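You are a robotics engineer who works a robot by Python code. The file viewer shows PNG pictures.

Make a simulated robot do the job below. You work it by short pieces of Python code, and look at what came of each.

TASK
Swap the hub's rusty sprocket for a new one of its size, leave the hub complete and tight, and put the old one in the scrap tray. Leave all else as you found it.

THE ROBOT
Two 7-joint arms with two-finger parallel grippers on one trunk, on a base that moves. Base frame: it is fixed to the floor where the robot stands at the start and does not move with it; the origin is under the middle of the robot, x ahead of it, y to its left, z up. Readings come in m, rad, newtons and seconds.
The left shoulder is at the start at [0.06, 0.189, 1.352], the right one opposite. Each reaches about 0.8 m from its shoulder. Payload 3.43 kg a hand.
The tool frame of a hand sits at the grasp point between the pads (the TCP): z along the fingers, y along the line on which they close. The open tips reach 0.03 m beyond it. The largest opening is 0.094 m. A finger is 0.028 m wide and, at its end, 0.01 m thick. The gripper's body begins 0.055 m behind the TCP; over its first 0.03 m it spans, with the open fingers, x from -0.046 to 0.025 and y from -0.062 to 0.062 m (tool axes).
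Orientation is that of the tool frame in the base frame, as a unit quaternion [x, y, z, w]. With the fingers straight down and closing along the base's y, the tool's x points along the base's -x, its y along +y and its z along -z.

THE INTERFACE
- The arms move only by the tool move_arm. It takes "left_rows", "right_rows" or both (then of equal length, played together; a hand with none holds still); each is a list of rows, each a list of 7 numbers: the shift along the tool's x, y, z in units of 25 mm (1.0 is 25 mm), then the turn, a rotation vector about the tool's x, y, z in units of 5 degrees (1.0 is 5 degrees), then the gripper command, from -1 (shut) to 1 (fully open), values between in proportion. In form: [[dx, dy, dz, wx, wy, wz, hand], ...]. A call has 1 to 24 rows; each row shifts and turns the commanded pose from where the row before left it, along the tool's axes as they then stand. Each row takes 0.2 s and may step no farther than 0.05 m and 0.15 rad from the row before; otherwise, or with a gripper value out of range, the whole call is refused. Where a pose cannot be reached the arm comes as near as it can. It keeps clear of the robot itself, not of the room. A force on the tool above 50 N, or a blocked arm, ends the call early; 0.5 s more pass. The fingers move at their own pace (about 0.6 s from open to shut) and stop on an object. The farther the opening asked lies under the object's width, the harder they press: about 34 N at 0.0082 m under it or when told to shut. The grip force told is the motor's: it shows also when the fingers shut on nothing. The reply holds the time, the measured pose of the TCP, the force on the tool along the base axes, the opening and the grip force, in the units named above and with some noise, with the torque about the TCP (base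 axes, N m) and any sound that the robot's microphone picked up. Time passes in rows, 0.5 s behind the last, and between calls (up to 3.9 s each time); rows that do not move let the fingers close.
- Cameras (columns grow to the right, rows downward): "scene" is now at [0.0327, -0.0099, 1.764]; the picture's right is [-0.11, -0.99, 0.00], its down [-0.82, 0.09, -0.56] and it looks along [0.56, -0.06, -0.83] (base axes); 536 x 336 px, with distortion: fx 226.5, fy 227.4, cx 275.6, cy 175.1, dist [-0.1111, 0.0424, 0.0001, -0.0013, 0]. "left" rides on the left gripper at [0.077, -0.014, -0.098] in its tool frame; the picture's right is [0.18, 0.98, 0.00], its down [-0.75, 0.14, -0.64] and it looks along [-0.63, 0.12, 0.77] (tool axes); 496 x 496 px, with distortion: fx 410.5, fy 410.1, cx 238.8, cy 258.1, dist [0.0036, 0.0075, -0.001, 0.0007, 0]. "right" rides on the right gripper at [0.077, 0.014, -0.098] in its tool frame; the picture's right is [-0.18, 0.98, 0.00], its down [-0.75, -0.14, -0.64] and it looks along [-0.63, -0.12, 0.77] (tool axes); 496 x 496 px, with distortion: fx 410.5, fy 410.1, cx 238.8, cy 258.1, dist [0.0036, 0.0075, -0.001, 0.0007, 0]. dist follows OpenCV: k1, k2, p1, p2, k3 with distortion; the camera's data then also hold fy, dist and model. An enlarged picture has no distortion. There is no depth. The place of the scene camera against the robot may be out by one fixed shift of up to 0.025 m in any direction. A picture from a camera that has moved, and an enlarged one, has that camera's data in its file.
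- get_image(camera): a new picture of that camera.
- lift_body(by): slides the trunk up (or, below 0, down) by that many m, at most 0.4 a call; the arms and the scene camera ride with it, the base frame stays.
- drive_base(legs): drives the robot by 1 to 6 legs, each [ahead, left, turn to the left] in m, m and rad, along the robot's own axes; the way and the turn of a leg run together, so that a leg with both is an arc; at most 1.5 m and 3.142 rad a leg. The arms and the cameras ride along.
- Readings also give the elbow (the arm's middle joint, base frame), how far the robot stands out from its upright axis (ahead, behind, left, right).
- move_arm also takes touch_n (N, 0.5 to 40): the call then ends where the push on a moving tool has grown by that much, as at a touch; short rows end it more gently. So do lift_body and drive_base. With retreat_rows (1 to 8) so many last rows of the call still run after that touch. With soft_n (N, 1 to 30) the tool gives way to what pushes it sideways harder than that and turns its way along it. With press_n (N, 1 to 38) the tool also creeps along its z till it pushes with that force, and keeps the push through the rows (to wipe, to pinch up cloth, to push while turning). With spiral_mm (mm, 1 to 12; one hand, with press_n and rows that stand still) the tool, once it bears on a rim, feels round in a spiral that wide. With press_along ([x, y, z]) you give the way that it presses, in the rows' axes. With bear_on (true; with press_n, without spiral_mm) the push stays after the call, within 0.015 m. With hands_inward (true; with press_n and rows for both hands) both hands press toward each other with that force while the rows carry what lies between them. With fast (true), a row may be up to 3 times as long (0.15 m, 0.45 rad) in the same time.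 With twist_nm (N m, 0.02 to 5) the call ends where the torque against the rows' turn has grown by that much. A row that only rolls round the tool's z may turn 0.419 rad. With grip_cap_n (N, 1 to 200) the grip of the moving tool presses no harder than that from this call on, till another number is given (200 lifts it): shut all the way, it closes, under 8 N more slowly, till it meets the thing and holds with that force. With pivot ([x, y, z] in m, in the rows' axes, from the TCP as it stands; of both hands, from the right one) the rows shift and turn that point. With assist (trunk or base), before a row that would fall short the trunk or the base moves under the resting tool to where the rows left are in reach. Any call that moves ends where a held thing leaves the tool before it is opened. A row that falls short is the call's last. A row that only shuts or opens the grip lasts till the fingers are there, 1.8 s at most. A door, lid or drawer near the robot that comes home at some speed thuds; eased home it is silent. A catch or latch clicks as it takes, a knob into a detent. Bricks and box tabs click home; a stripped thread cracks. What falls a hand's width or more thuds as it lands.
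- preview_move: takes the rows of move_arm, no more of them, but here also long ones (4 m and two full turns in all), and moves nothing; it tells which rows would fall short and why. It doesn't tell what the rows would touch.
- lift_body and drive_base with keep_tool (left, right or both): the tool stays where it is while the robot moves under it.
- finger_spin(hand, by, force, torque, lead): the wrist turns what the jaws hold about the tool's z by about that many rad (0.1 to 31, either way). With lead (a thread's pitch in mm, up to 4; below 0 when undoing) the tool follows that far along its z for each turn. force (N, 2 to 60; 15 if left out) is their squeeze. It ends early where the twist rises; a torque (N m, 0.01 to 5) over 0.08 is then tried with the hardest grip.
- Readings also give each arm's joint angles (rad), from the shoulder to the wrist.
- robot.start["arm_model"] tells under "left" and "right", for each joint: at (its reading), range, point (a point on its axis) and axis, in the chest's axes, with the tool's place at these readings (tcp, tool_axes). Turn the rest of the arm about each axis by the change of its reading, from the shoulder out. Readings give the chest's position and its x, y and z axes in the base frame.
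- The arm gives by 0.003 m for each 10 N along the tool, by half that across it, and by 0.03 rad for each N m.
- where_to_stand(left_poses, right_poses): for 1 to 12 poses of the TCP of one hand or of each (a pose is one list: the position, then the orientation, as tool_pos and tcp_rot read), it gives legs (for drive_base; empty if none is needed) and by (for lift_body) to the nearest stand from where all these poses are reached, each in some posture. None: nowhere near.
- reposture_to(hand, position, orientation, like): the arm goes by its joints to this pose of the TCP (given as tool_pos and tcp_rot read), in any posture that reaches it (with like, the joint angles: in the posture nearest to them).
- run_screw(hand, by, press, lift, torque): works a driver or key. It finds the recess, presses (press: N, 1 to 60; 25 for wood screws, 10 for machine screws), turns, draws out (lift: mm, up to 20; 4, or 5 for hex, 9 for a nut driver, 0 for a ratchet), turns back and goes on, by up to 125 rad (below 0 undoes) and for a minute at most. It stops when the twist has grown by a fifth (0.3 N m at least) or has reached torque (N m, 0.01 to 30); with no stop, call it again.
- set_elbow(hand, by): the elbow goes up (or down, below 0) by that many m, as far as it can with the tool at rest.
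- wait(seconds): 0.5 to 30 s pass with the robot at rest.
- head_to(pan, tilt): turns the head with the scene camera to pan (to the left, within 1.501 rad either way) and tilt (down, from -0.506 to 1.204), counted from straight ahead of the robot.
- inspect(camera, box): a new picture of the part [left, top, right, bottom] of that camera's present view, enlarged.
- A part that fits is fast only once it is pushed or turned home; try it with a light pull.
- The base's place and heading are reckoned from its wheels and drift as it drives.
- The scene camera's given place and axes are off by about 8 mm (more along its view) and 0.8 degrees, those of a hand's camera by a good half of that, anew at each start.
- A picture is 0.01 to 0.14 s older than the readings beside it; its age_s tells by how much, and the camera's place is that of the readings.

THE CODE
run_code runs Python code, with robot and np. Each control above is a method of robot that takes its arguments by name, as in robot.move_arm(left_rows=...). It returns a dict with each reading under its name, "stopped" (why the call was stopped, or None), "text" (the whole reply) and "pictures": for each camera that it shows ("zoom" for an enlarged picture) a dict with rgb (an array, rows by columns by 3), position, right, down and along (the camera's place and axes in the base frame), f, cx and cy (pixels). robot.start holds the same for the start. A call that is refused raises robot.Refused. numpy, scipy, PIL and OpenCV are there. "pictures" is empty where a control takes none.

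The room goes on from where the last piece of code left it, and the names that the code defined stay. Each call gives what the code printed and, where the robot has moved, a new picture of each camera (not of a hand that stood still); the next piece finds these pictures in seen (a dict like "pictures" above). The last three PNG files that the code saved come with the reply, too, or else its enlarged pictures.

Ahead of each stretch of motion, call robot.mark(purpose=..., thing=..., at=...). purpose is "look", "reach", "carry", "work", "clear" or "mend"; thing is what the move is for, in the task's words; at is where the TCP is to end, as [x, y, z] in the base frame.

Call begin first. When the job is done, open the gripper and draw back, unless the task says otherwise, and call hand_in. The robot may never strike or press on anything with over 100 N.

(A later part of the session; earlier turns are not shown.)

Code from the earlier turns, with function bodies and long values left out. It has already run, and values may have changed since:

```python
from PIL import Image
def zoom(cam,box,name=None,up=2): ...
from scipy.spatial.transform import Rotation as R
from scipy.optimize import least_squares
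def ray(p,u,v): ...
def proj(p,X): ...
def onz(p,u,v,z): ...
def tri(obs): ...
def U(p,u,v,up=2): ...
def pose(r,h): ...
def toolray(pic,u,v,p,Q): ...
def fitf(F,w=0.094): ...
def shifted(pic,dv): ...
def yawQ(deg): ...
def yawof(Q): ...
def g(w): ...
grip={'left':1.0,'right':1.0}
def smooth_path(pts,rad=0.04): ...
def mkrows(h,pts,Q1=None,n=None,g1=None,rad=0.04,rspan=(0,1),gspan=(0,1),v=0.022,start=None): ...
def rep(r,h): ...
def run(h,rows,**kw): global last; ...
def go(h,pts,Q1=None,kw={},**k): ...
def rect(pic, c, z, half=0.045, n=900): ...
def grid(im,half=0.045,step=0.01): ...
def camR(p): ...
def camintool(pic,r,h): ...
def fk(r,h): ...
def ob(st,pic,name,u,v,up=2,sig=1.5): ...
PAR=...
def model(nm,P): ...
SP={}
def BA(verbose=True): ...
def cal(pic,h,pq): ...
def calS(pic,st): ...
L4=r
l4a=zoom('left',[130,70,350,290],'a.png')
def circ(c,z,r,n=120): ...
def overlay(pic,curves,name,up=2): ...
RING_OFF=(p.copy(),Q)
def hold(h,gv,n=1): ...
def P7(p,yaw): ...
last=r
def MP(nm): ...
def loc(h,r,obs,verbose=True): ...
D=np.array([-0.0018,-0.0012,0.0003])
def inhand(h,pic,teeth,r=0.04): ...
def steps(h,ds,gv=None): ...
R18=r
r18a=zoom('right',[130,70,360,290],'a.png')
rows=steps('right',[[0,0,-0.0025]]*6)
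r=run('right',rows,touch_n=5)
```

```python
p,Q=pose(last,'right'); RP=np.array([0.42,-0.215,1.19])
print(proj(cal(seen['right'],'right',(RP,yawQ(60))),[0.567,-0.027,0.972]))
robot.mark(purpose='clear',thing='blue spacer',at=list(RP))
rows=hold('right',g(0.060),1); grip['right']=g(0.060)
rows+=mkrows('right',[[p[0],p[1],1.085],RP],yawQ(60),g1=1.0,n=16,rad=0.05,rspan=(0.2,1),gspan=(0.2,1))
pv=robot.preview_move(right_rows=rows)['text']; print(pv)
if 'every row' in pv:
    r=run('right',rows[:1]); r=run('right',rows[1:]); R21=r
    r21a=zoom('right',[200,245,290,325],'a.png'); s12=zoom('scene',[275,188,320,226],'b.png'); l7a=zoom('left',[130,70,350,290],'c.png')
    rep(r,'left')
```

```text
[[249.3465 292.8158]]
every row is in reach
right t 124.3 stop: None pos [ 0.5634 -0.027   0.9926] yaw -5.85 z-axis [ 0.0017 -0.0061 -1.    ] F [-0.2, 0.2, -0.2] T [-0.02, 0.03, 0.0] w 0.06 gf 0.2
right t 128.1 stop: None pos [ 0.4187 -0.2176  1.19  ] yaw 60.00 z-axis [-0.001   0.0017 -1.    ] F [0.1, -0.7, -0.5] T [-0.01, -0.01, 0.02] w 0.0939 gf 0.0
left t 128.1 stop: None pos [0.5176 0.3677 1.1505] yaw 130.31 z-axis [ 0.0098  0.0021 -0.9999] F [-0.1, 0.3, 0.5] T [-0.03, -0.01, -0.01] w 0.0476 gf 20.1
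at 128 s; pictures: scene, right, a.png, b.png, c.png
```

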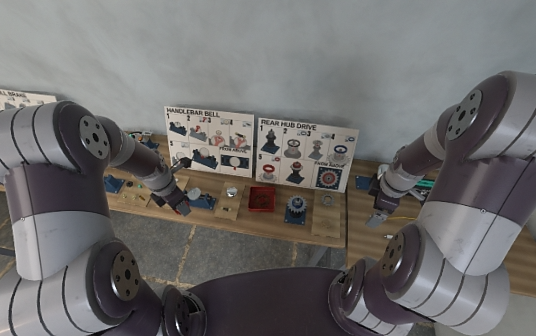

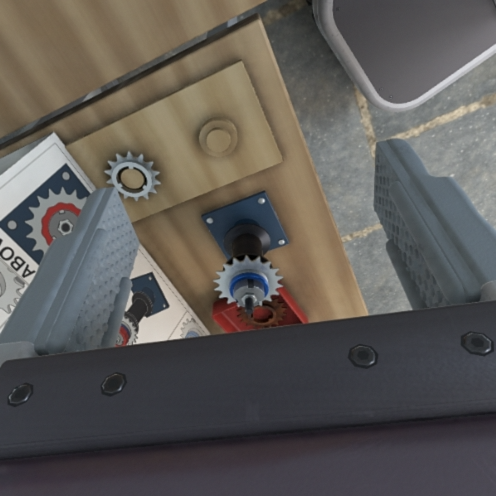

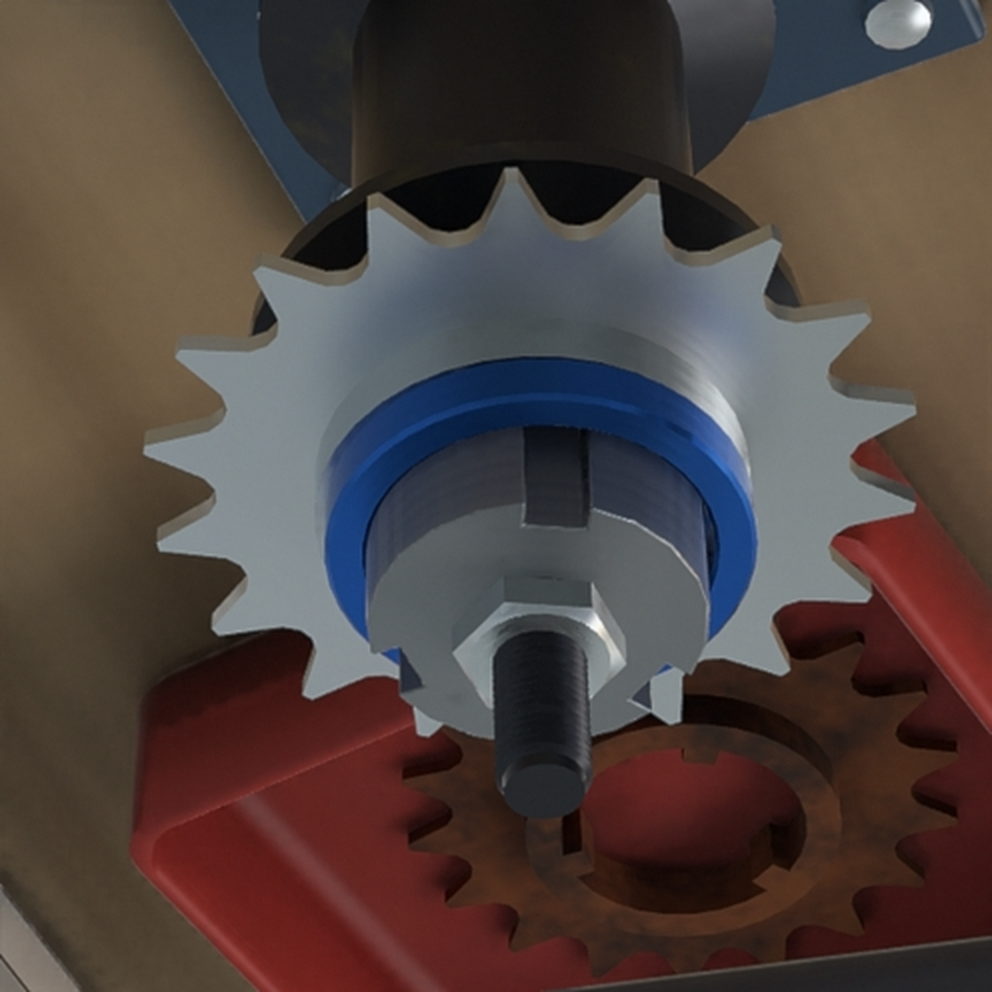

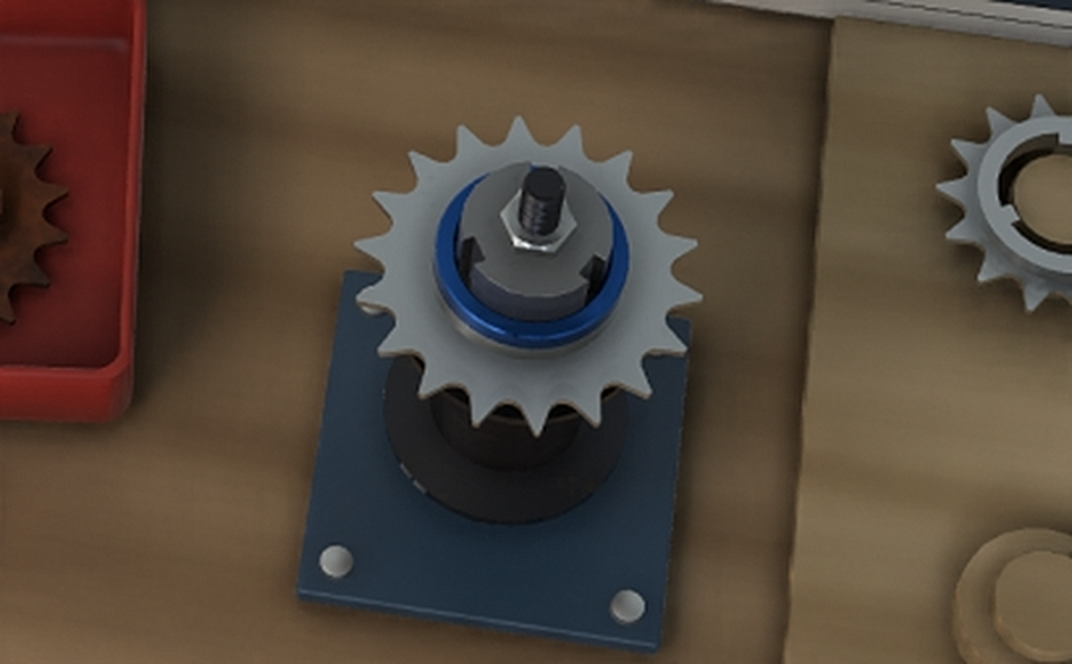

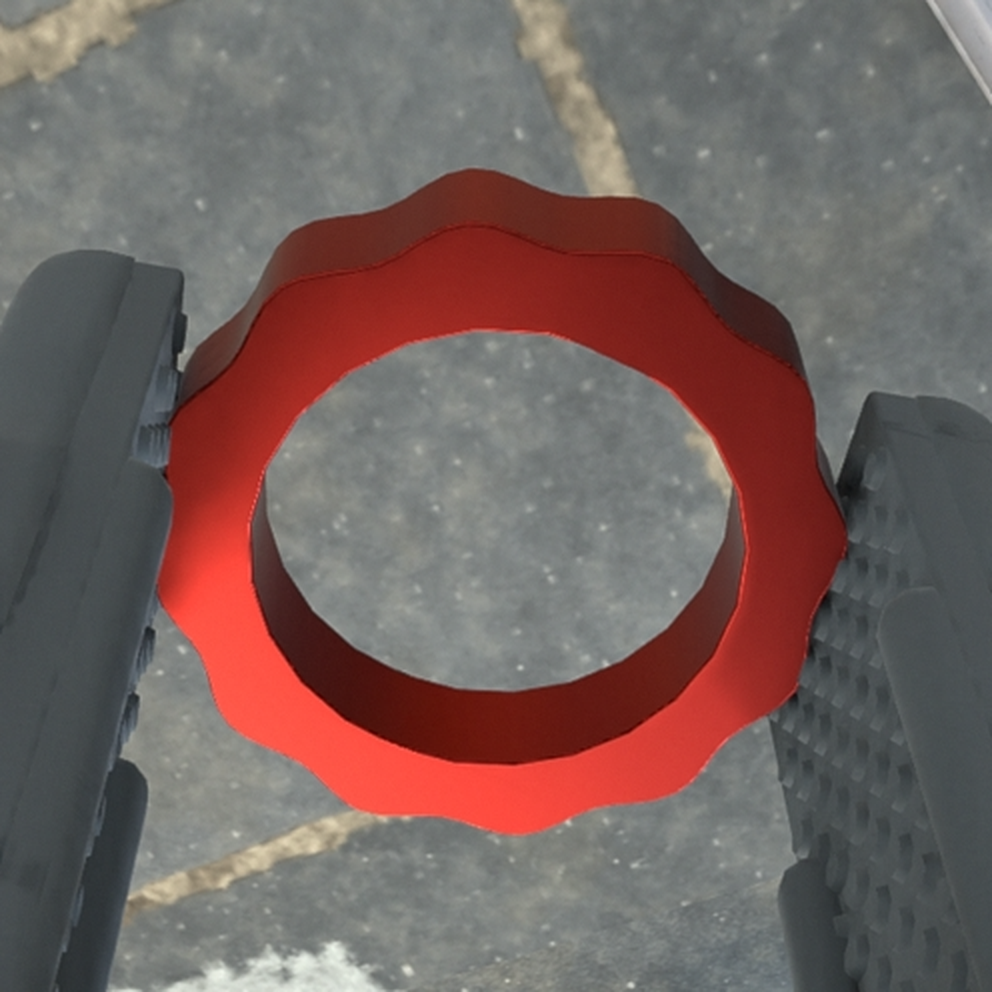

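```python
pc0=cal(l7a,'left',(np.zeros(3),R.identity()))
edge=[(480,329),(552,333),(615,353),(672,386),(716,437),(742,497),(747,550),(738,612),(707,678),(665,722),(600,753),(530,765),(460,762),(395,745),(335,712),(290,668),(253,585),(250,525),(267,462),(303,410),(348,373),(412,342)]
def ringfit(pc0,edge,tilt=False,r=0.0175):
    def res(x):
        n=R.from_rotvec([x[3],x[4],0]).apply([0,0,1]); out=[]
        for u,v in edge:
            o,d=ray(*U(pc0,u,v)); X=o+d*((x[:3]-o)@n)/(d@n); out.append((np.linalg.norm(X-x[:3])-r)/0.0001)
        return np.r_[out,x[3:]/(0.05 if tilt else 0.001)]
    s=least_squares(res,[0,0,0.02,0,0],x_scale=0.001); return s.x,np.std(s.fun)
print(ringfit(pc0,edge),ringfit(pc0,edge,True))
RC=ringfit(pc0,edge)[0][:3]
print('at L5 ring centre',SP['L5'][0]+SP['L5'][1].apply(RC))
Qt=R.from_euler('z',-22,degrees=True)*RING_OFF[1]
tg=np.array([PAR['hx']-0.002,PAR['hy']-0.0015,0.9925])-Qt.apply(RC); print(tg)
rows=mkrows('left',[[tg[0],tg[1],1.075],tg],Qt,n=18,rad=0.05,rspan=(0,0.8))
pv=robot.preview_move(left_rows=rows)['text']; print(pv)
```

```text
(array([ 0.0016, -0.0003,  0.0179, -0.0012, -0.0002]), np.float64(2.0504623807428817)) (array([ 0.0014, -0.0003,  0.0184, -0.0392, -0.0072]), np.float64(1.496547940310936))
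at L5 ring centre [ 0.5706 -0.0266  0.9894]
[ 0.5661 -0.0253  1.0104]
every row is in reach
at 128 s; pictures: scene
```

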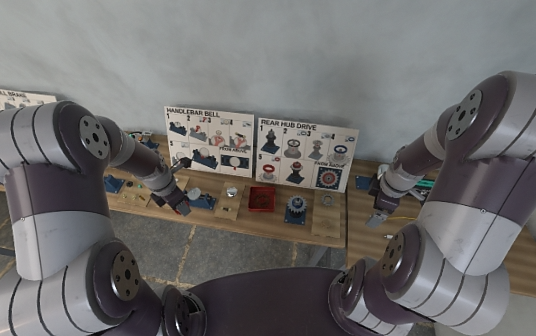

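```python
pq4=loc('left',L4,[(l4a,'axle',490,722),(l4a,'g1a',345,423),(l4a,'g1b',418,375),(l4a,'g2a',687,498),(l4a,'g2b',686,576),(l4a,('old',7),953,135),(l4a,('old',12),115,33),(l4a,('old',13),25,186),(l4a,('old',14),4,354),(l4a,('old',15),39,508),(l4a,('old',16),124,636),(l4a,('old',4),913,602)])
pc4=cal(l4a,'left',pq4); c=[PAR['hx'],PAR['hy']]
a=rect(pc4,c,0.9793,0.03,700)
def toolrect(pc0,C,yaw=0): 
    # same view, of the held ring
    Q=yawQ(yaw); pc=cal(l7a,'left',(-Q.apply(C),Q)); return rect(pc,[0,0],0,0.03,700)
b=toolrect(pc0,np.array([0.0009,-0.0002,0.0192]))
Image.fromarray(np.hstack([grid(a,0.03,0.005),grid(b,0.03,0.005)])).save('a.png')
```

```text
model-frame minus reading [-0.0011  0.0006  0.001 ] [-0.0666  0.1004 -0.2015] rms px 1.3591316175937753 tool in model frame [ 0.5695 -0.0244  1.0009]
at 128 s; pictures: a.png
```

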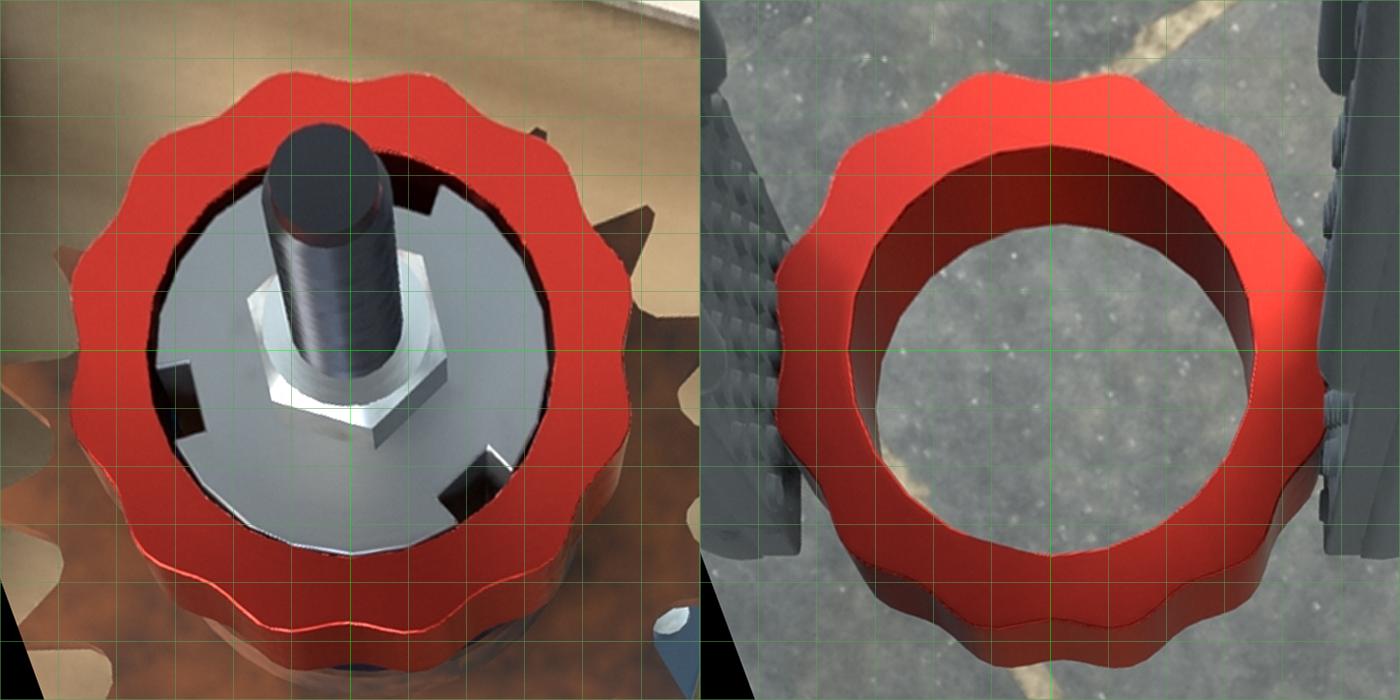

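```python
RC=np.array([0.0007,-0.0002,0.0197])
tg=np.array([PAR['hx']-0.002,PAR['hy']-0.0015,0.9925])-Qt.apply(RC); print(tg)
robot.mark(purpose='carry',thing='red lock ring (back onto the hub)',at=[tg[0],tg[1],1.001])
r=go('left',[[tg[0],tg[1],1.08],tg],Qt,n=19,rad=0.05,rspan=(0,0.8)); L8=r
print(r['left_joint angles'])
l8a=zoom('left',[130,70,350,290],'a.png'); l8b=zoom('left',[120,0,360,200],'b.png'); r22a=zoom('right',[200,245,290,325],'c.png')
p,Q=pose(r,'left'); pq=(p-D,Q)
for k in range(18): print(k,proj(cal(l8b,'left',pq),model(('old',k),PAR))*2+0.5)
for b in ('bNL','bNR','bFR','bFL'): print(b,proj(cal(l8b,'left',pq),MP(b))*2+0.5)
for b in ('axle','g1a','g1b','g2a','g2b'): print(b,proj(cal(l8a,'left',pq),MP(b))*2+0.5)
```

```text
[ 0.5664 -0.0261  1.0122]
left t 132.8 stop: None pos [ 0.5671 -0.0264  1.0117] yaw 108.55 z-axis [ 0.0116 -0.001  -0.9999] F [-0.6, -0.4, -0.5] T [-0.02, -0.04, -0.01] w 0.0476 gf 20.2
[-0.721, 1.108, 0.374, 0.974, -0.01, 0.675, 2.623]
0 [[117.5963 364.2127]]
1 [[ 71.5985 509.298 ]]
2 [[ 81.483  652.3844]]
3 [[137.7668 777.2072]]
4 [[228.438  873.9072]]
5 [[341.7729 937.3615]]
6 [[467.2608 965.2874]]
7 [[595.3606 956.9008]]
8 [[716.7267 912.3356]]
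9 [[821.3382 832.8437]]
10 [[897.9193 721.7791]]
11 [[934.187  586.2943]]
12 [[918.6641 439.3058]]
13 [[844.6246 300.4874]]
14 [[715.4908 194.2515]]
15 [[548.6367 143.3187]]
16 [[373.3091 159.8106]]
17 [[221.6029 239.5627]]
bNL [[500.3717 656.5983]]
bNR [[871.5619 317.697 ]]
bFR [[ 506.7502 -134.9783]]
bFL [[135.0903 312.956 ]]
axle [[500.4226 636.6007]]
g1a [[666.4457 401.7387]]
g1b [[686.9541 475.6016]]
g2a [[495.4443 642.5865]]
g2b [[417.7174 619.426 ]]
at 133 s; pictures: scene, left, a.png, b.png, c.png
```

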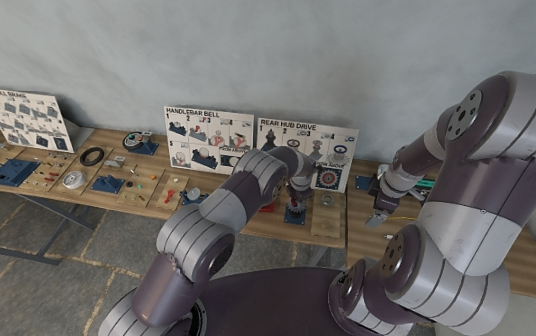

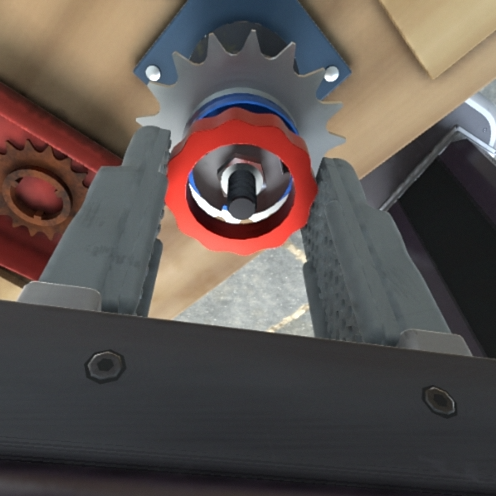

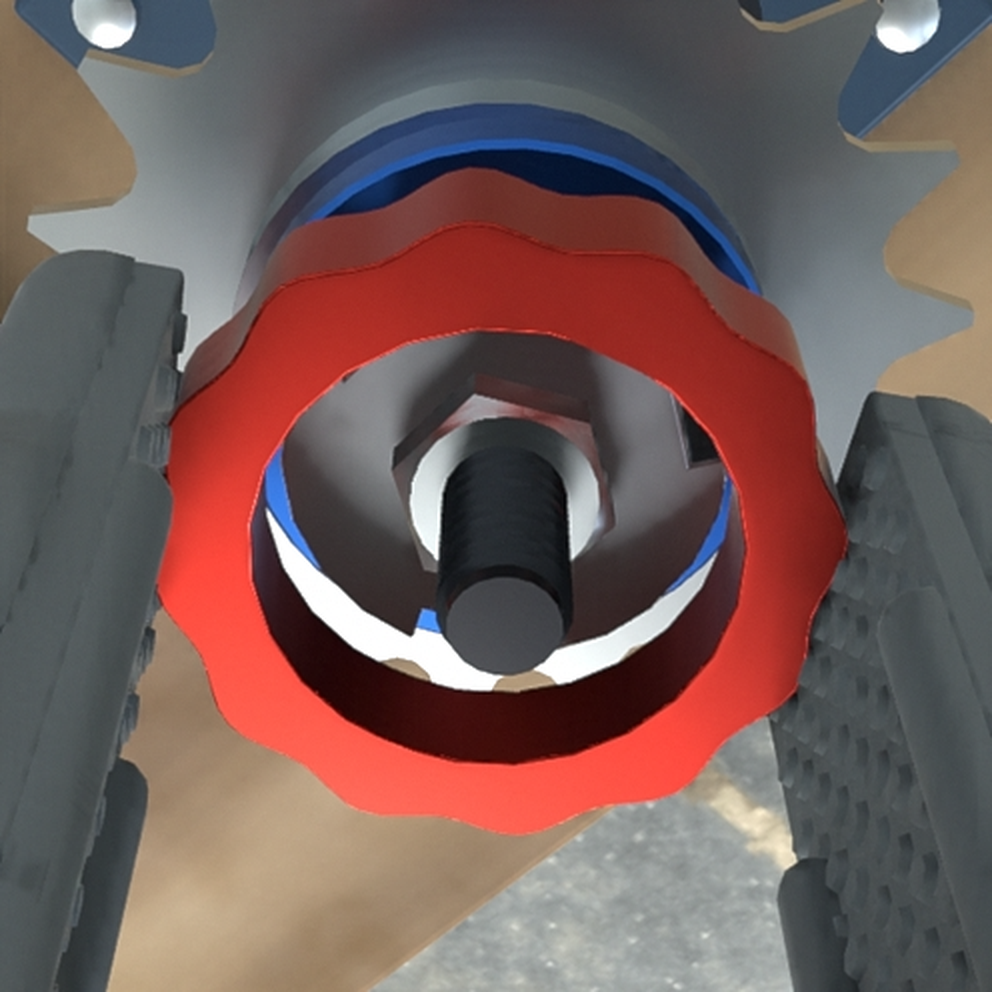

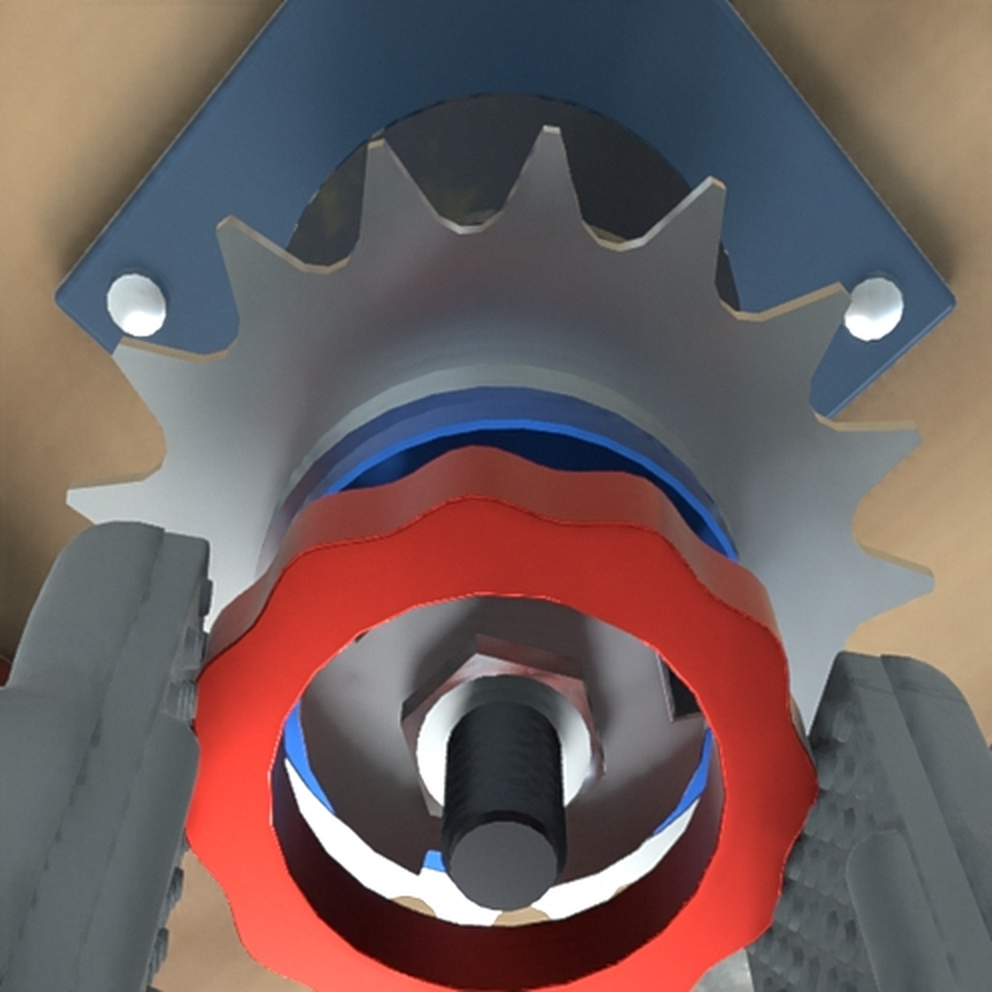

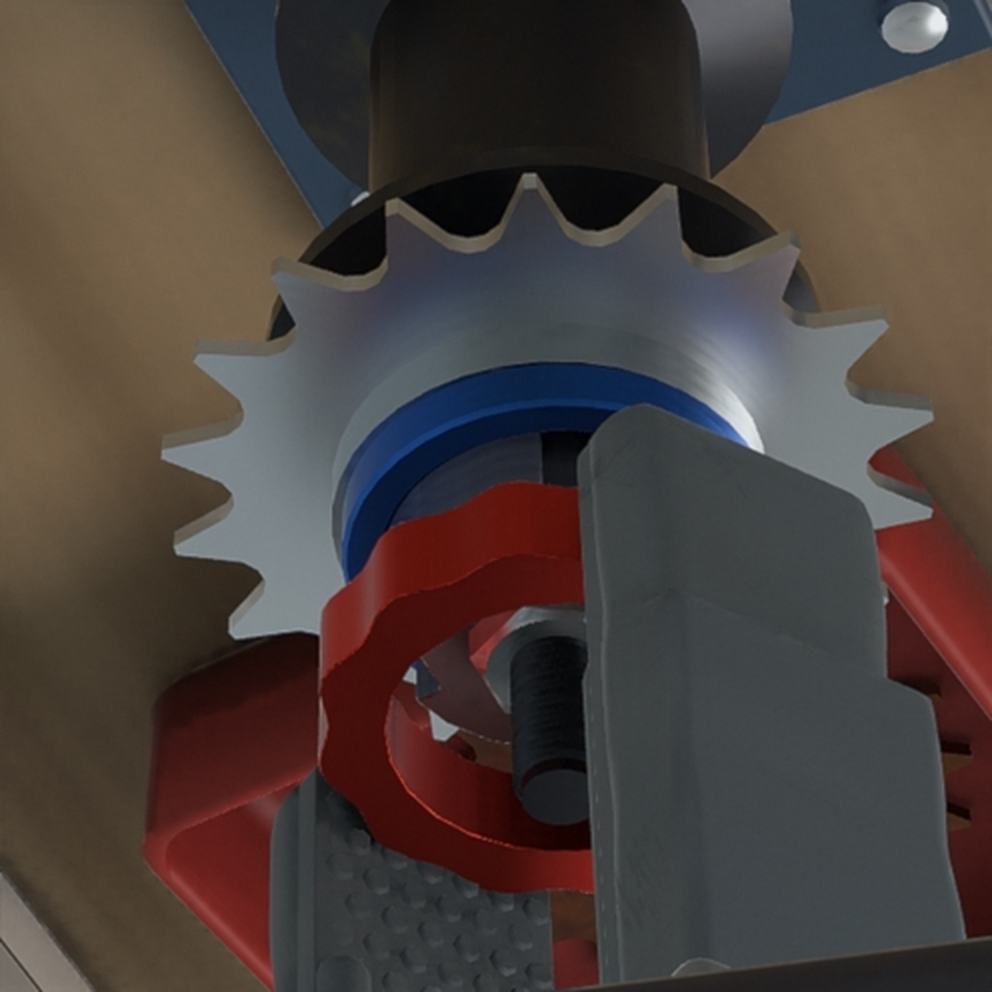

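```python
pq=loc('left',L8,[(l8a,'axle',504,625),(l8a,'g1b',689,468),(l8a,'g1a',669,393),(l8a,'g2b',421,609),(l8b,'bFL',136,305),(l8b,'bNR',874,309)])
C=pq[0]+pq[1].apply(RC+[0,0,0.009]); print('ring bottom centre minus axis',C-[PAR['hx'],PAR['hy'],0.9782])
pqr=loc('right',L8,[(r22a,'axle',560,797),(r22a,'bNL',914,27)]+[(r22a,('old',k),*uv) for k,uv in {12:(529,188),11:(670,198),10:(795,245),9:(886,322),8:(932,417),7:(931,514),13:(392,213),14:(276,274),15:(196,358),16:(162,455),17:(176,551),0:(233,636)}.items()])
overlay(cal(r22a,'right',pqr),[circ(C,C[2]+0.009,0.0175),circ(C,C[2]+0.009,0.0246),circ(C,C[2],0.0246)],'a.png')
```

```text
model-frame minus reading [0.0017 0.0018 0.0001] [0.0959 0.0449 0.0275] rms px 1.0543309338806004 tool in model frame [ 0.5688 -0.0246  1.0118]
ring bottom centre minus axis [0.0005 0.0001 0.0049]
model-frame minus reading [ 0.0045  0.0015 -0.    ] [ 0.0804 -0.1268  0.5339] rms px 2.514504383775475 tool in model frame [ 0.4234 -0.2162  1.1887]
at 133 s; pictures: a.png
```

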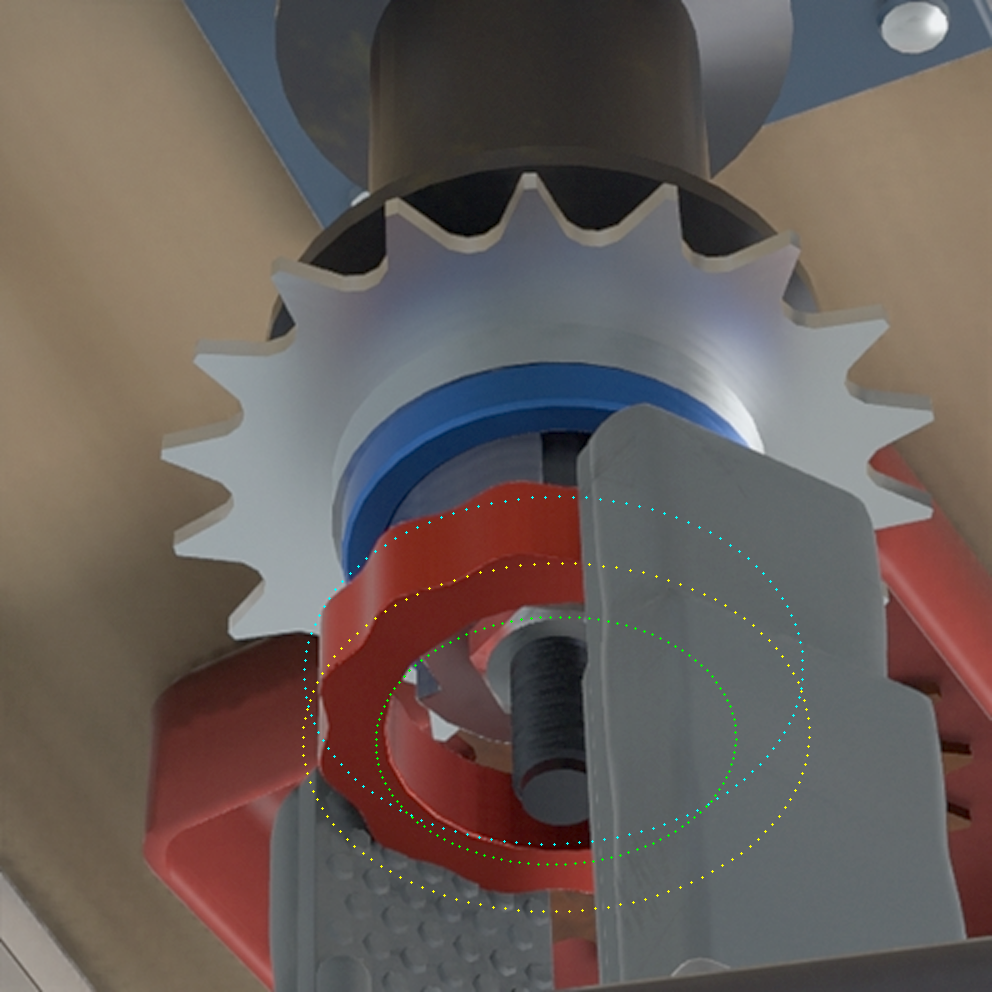

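```python
pcR=cal(r22a,'right',pqr); pcL=cal(l8a,'left',pq)
A,e=tri([U(pcR,562,796),U(pcL,504,625)]); print('axle',A,e,MP('axle'))
edgeR=[(386,735),(390,705),(403,678),(430,650),(465,627),(520,607),(570,603),(393,765),(410,795),(445,820),(490,840),(540,848),(580,849)]
def res(x):
    out=[]
    for pc,E in ((pcL,edge),(pcR,edgeR)):
        for u,v in E:
            n=R.from_rotvec([x[4],x[5],0]).apply([0,0,1]); o,d=ray(*U(pc,u,v)); X=o+d*((x[:3]-o)@n)/(d@n); out.append((np.linalg.norm(X-x[:3])-x[3])/0.0002)
    return np.r_[out,x[4:]/0.02]
s=least_squares(res,[0.569,-0.025,0.992,0.0175,0,0],x_scale=0.001); print(s.x,np.std(s.fun),'ring top minus axle top',s.x[:3]-A, 'in tool',pq[1].inv().apply(s.x[:3]-pq[0]))
```

```text
axle [ 0.5689 -0.0252  0.9993] [0.0001, 0.0001] [ 0.5691 -0.0253  0.9998]
[ 0.5687 -0.0239  0.9899  0.0181 -0.0196  0.0207] 0.8520439981634296 ring top minus axle top [-0.0003  0.0012 -0.0094] in tool [-0.0008  0.0001  0.0219]
at 133 s; pictures: none, as the robot has not moved
```

```python
robot.mark(purpose='carry',thing='red lock ring (down onto the driver)',at=[0.567,-0.027,1.002])
rows=steps('left',[[0,-0.0005,-0.001],[0,-0.0003,-0.0012]]+[[0,0,-0.002]]*7)
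r=run('left',rows,touch_n=4); L9=r
l9a=zoom('left',[130,70,350,290],'a.png'); r23a=zoom('right',[200,245,290,325],'c.png')
```

```text
left t 134.9 stop: stopped in row 8 (left hand): the force on the tool changed by as much as was asked; the commanded pose now lies on the row's line, as far along as the tool got pos [ 0.5682 -0.0282  1.002 ] yaw 108.55 z-axis [ 0.0116 -0.001  -0.9999] F [-1.3, -0.9, -0.3] T [-0.05, -0.01, 0.02] w 0.0476 gf 19.9
at 135 s; pictures: scene, left, a.png, c.png
```

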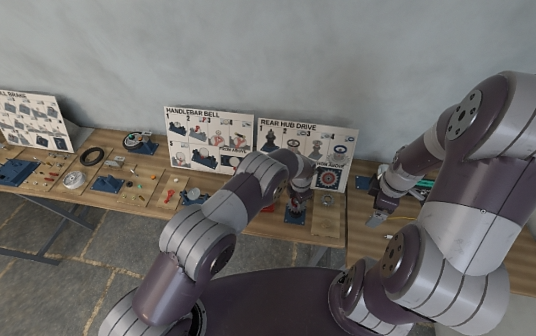

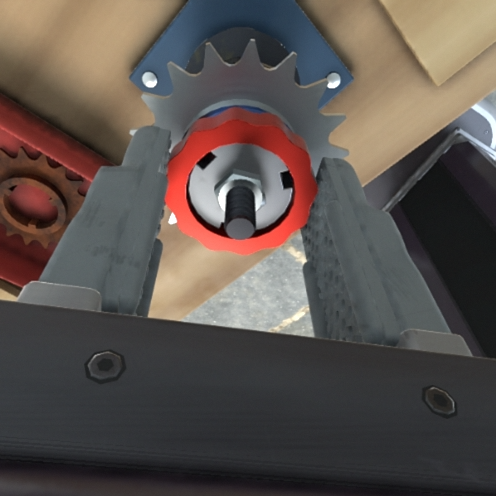

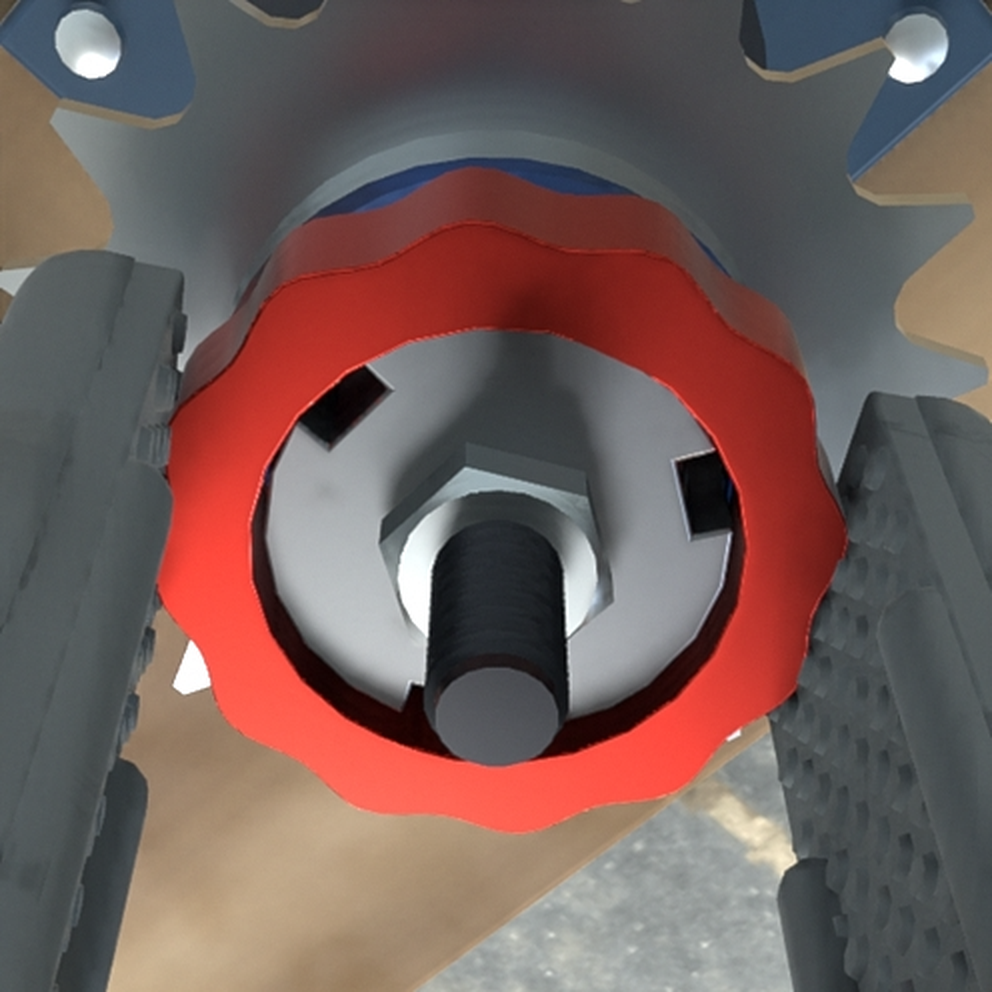

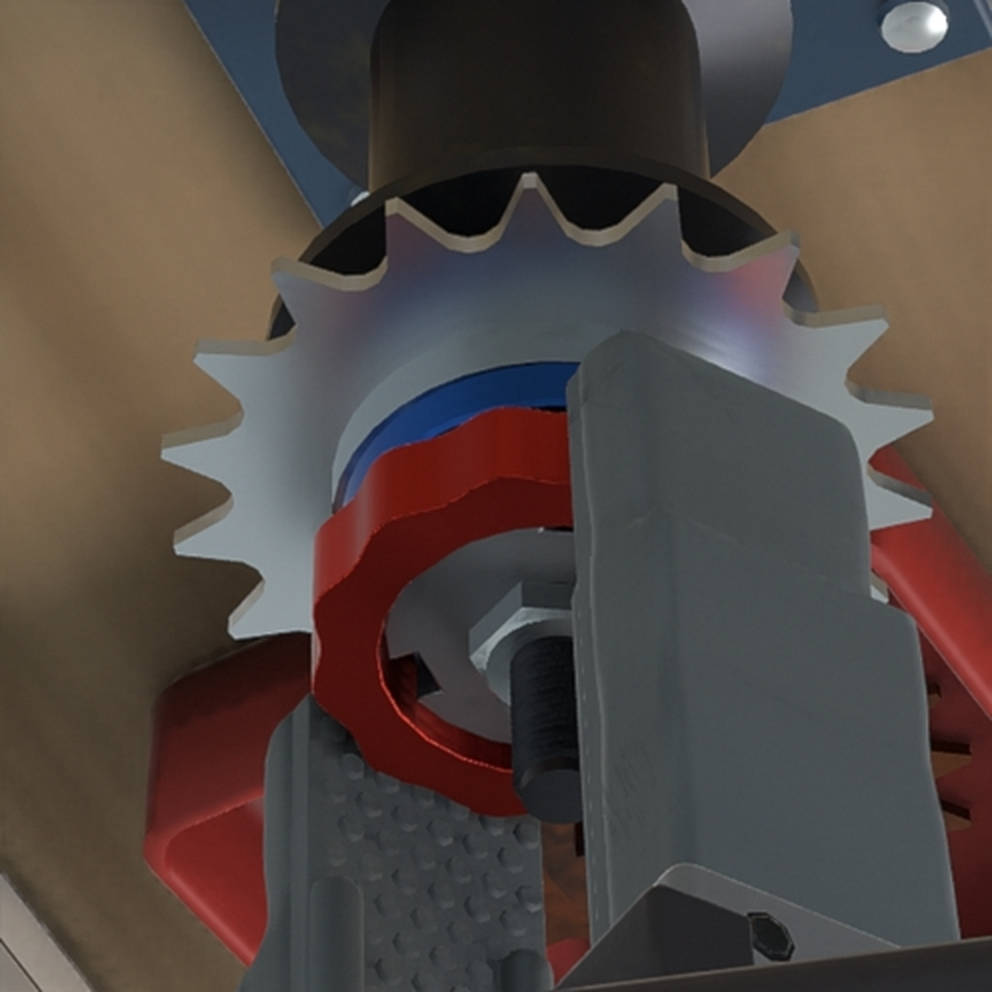

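```python
p,Q=pose(last,'left')
ax=Q.inv().apply([0,0,-1])
angs=[6,12]+[18]*10+[12,6]
rows=[[0,0,0]+[float(x) for x in ax*a/5]+[grip['left']] for a in angs]
try:
    print(robot.preview_move(left_rows=rows)['text'])
except robot.Refused as e: print(e)
rows=[[0,0,0]+[float(x) for x in ax*8.4/5]+[grip['left']]]*24
robot.mark(purpose='work',thing='red lock ring (screw on)',at=[p[0],p[1],1.001])
r=run('left',rows,press_n=6,twist_nm=0.4); L10=r
print(r['text'])
l10a=zoom('left',[130,70,350,290],'a.png'); r24a=zoom('right',[200,245,290,325],'c.png')
```

```text
every row is in reach
left t 140.1 stop: None pos [ 0.568  -0.0277  1.001 ] yaw -92.67 z-axis [-0.0097  0.0073 -0.9999] F [-2.3, 0.5, 4.4] T [-0.01, 0.04, 0.03] w 0.0476 gf 20.2
clock: 140.1
left_tool_pos: [0.568, -0.0277, 1.001]
left_tcp_rot: [0.723, 0.69, -0.001, -0.006]
left_force: [-2.3, 0.5, 4.4]
left_torque: [-0.01, 0.04, 0.03]
left_gripper_width: 0.0476
left_gripper_force: 20.2
left_joint angles: [-0.717, 1.166, 0.353, 0.916, 0.005, 0.721, -0.902]
left_elbow: [0.4188, 0.1052, 1.39]
right_tool_pos: [0.4185, -0.2177, 1.1888]
right_tcp_rot: [-0.5, 0.866, 0.0, 0.0]
right_force: [-0.1, 0.1, 0.9]
right_torque: [0.0, 0.01, 0.04]
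right_gripper_width: 0.0939
right_gripper_force: 0.0
right_joint angles: [0.564, 0.056, 0.539, 2.105, 0.003, 0.442, -1.618]
right_elbow: [0.2946, -0.1379, 1.6277]
left joints allow a turn about the tool's z of: [2.094, -3.84]
trunk travel left (down, up): [-0.926, 0.064]
robot x, y, heading: [0.126, 0.121, -0.005]
stands out: [0.499, 0.235, 0.28, 0.422]
chest position: [0.1284, 0.1175, 1.3523]
chest axes: [[1.0, -0.001, -0.0007], [0.001, 1.0, 0.0013], [0.0007, -0.0013, 1.0]]
head pan, tilt: [-0.108, 0.976]
at 140 s; pictures: scene, left, a.png, c.png
```

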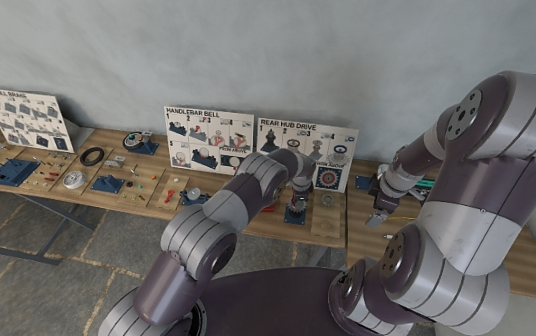

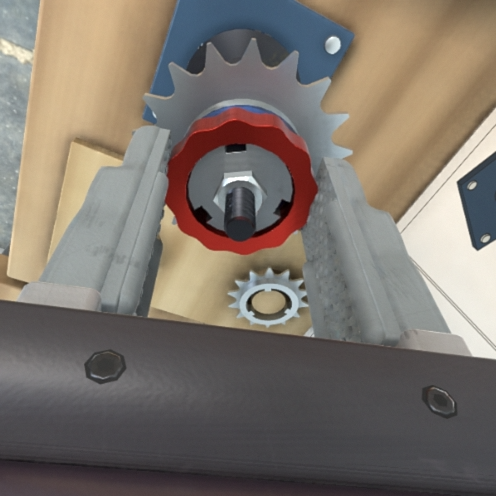

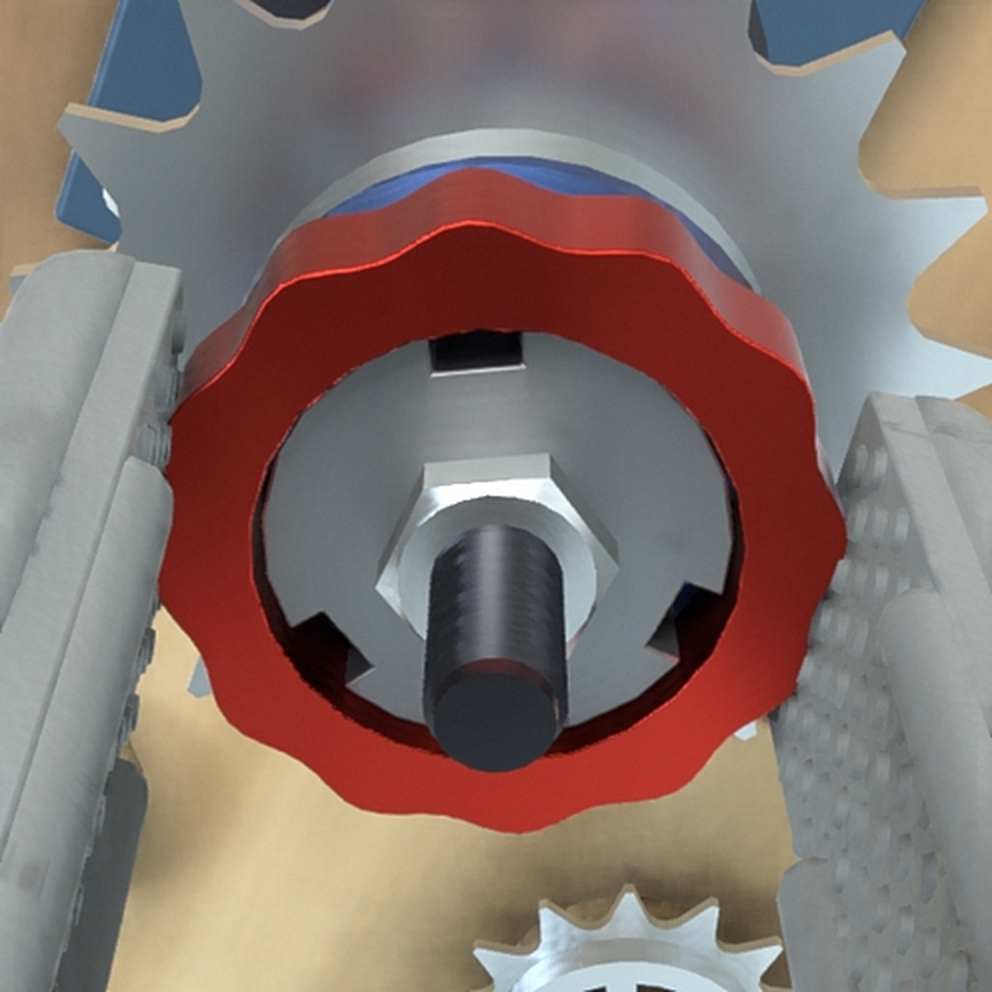

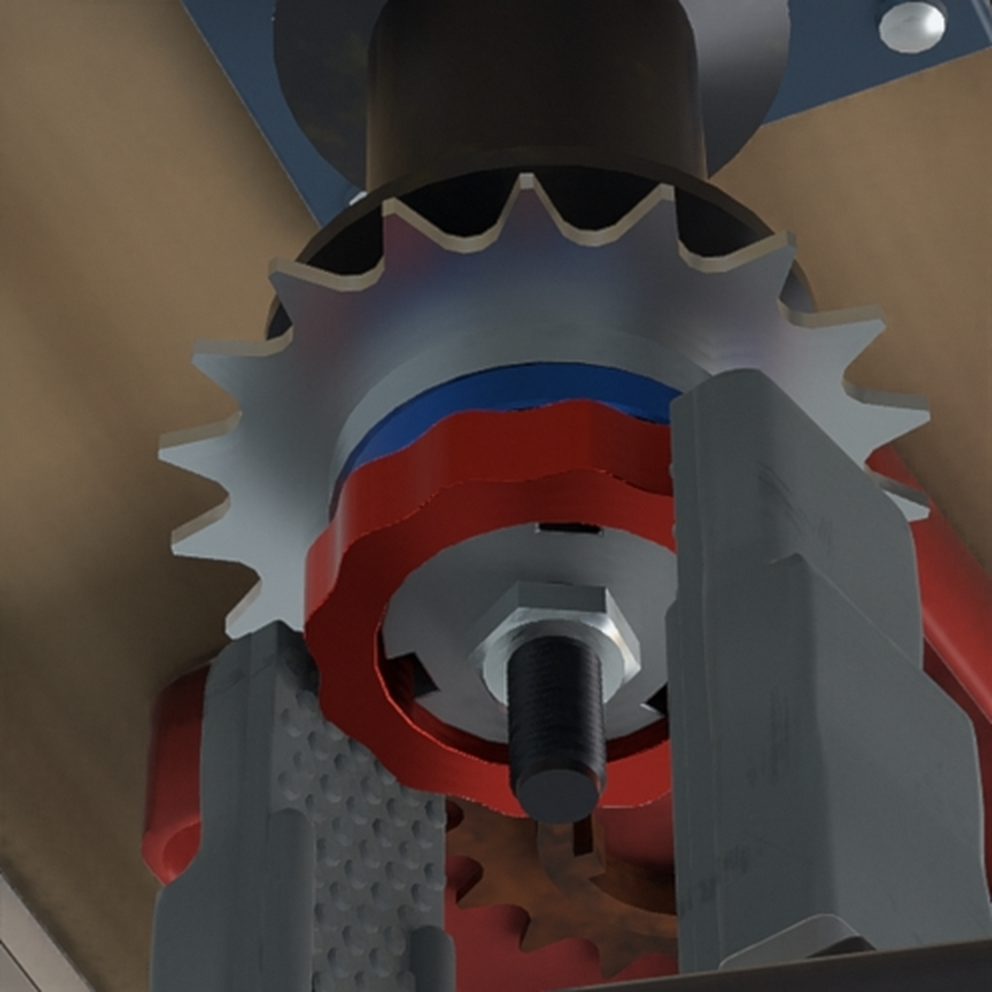

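```python
robot.mark(purpose='work',thing='red lock ring (screw down and tighten)',at=[0.568,-0.0277,0.998])
r=robot.finger_spin(hand='left',by=21.0,force=20,torque=0.8,lead=1.0); last=r; L11=r
print(r['text']); rep(r,'left')
l11a=zoom('left',[130,70,350,290],'a.png'); s13=zoom('scene',[275,188,320,226],'b.png'); r25a=zoom('right',[200,245,290,325],'c.png')
```

```text
clock: 187.0
left_tool_pos: [0.5686, -0.0287, 0.9982]
left_tcp_rot: [0.313, 0.95, 0.006, -0.01]
left_force: [0.3, -0.8, 0.8]
left_mean force: [-0.37, -0.11, 0.04]
left_torque: [-0.03, -0.02, 0.02]
left_gripper_width: 0.0723
left_gripper_force: 0.1
left_joint angles: [-0.721, 1.183, 0.346, 0.901, -0.002, 0.733, 0.087]
left_elbow: [0.4179, 0.1034, 1.3853]
right_tool_pos: [0.419, -0.2176, 1.1887]
right_tcp_rot: [-0.5, 0.866, 0.0, 0.0]
right_force: [-0.6, -0.3, -0.5]
right_mean force: [-0.07, -0.13, -0.09]
right_torque: [-0.02, -0.06, -0.04]
right_gripper_width: 0.0939
right_gripper_force: 0.0
right_joint angles: [0.564, 0.054, 0.539, 2.107, 0.005, 0.44, -1.618]
right_elbow: [0.2936, -0.1389, 1.6244]
trunk travel left (down, up): [-0.926, 0.064]
robot x, y, heading: [0.126, 0.121, -0.005]
stands out: [0.5, 0.235, 0.279, 0.422]
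chest position: [0.1295, 0.1175, 1.3535]
chest axes: [[1.0, -0.001, -0.0015], [0.001, 1.0, 0.0015], [0.0015, -0.0015, 1.0]]
head pan, tilt: [-0.108, 0.976]
fingers rolled: 15.691
strokes: 9
stopped: the twist at the wrist rose to the torque asked for
left t 187.0 stop: the twist at the wrist rose to the torque asked for pos [ 0.5686 -0.0287  0.9982] yaw -36.47 z-axis [-0.0152  0.0176 -0.9997] F [0.3, -0.8, 0.8] T [-0.03, -0.02, 0.02] w 0.0723 gf 0.1
at 187 s; pictures: scene, left, a.png, b.png, c.png
```

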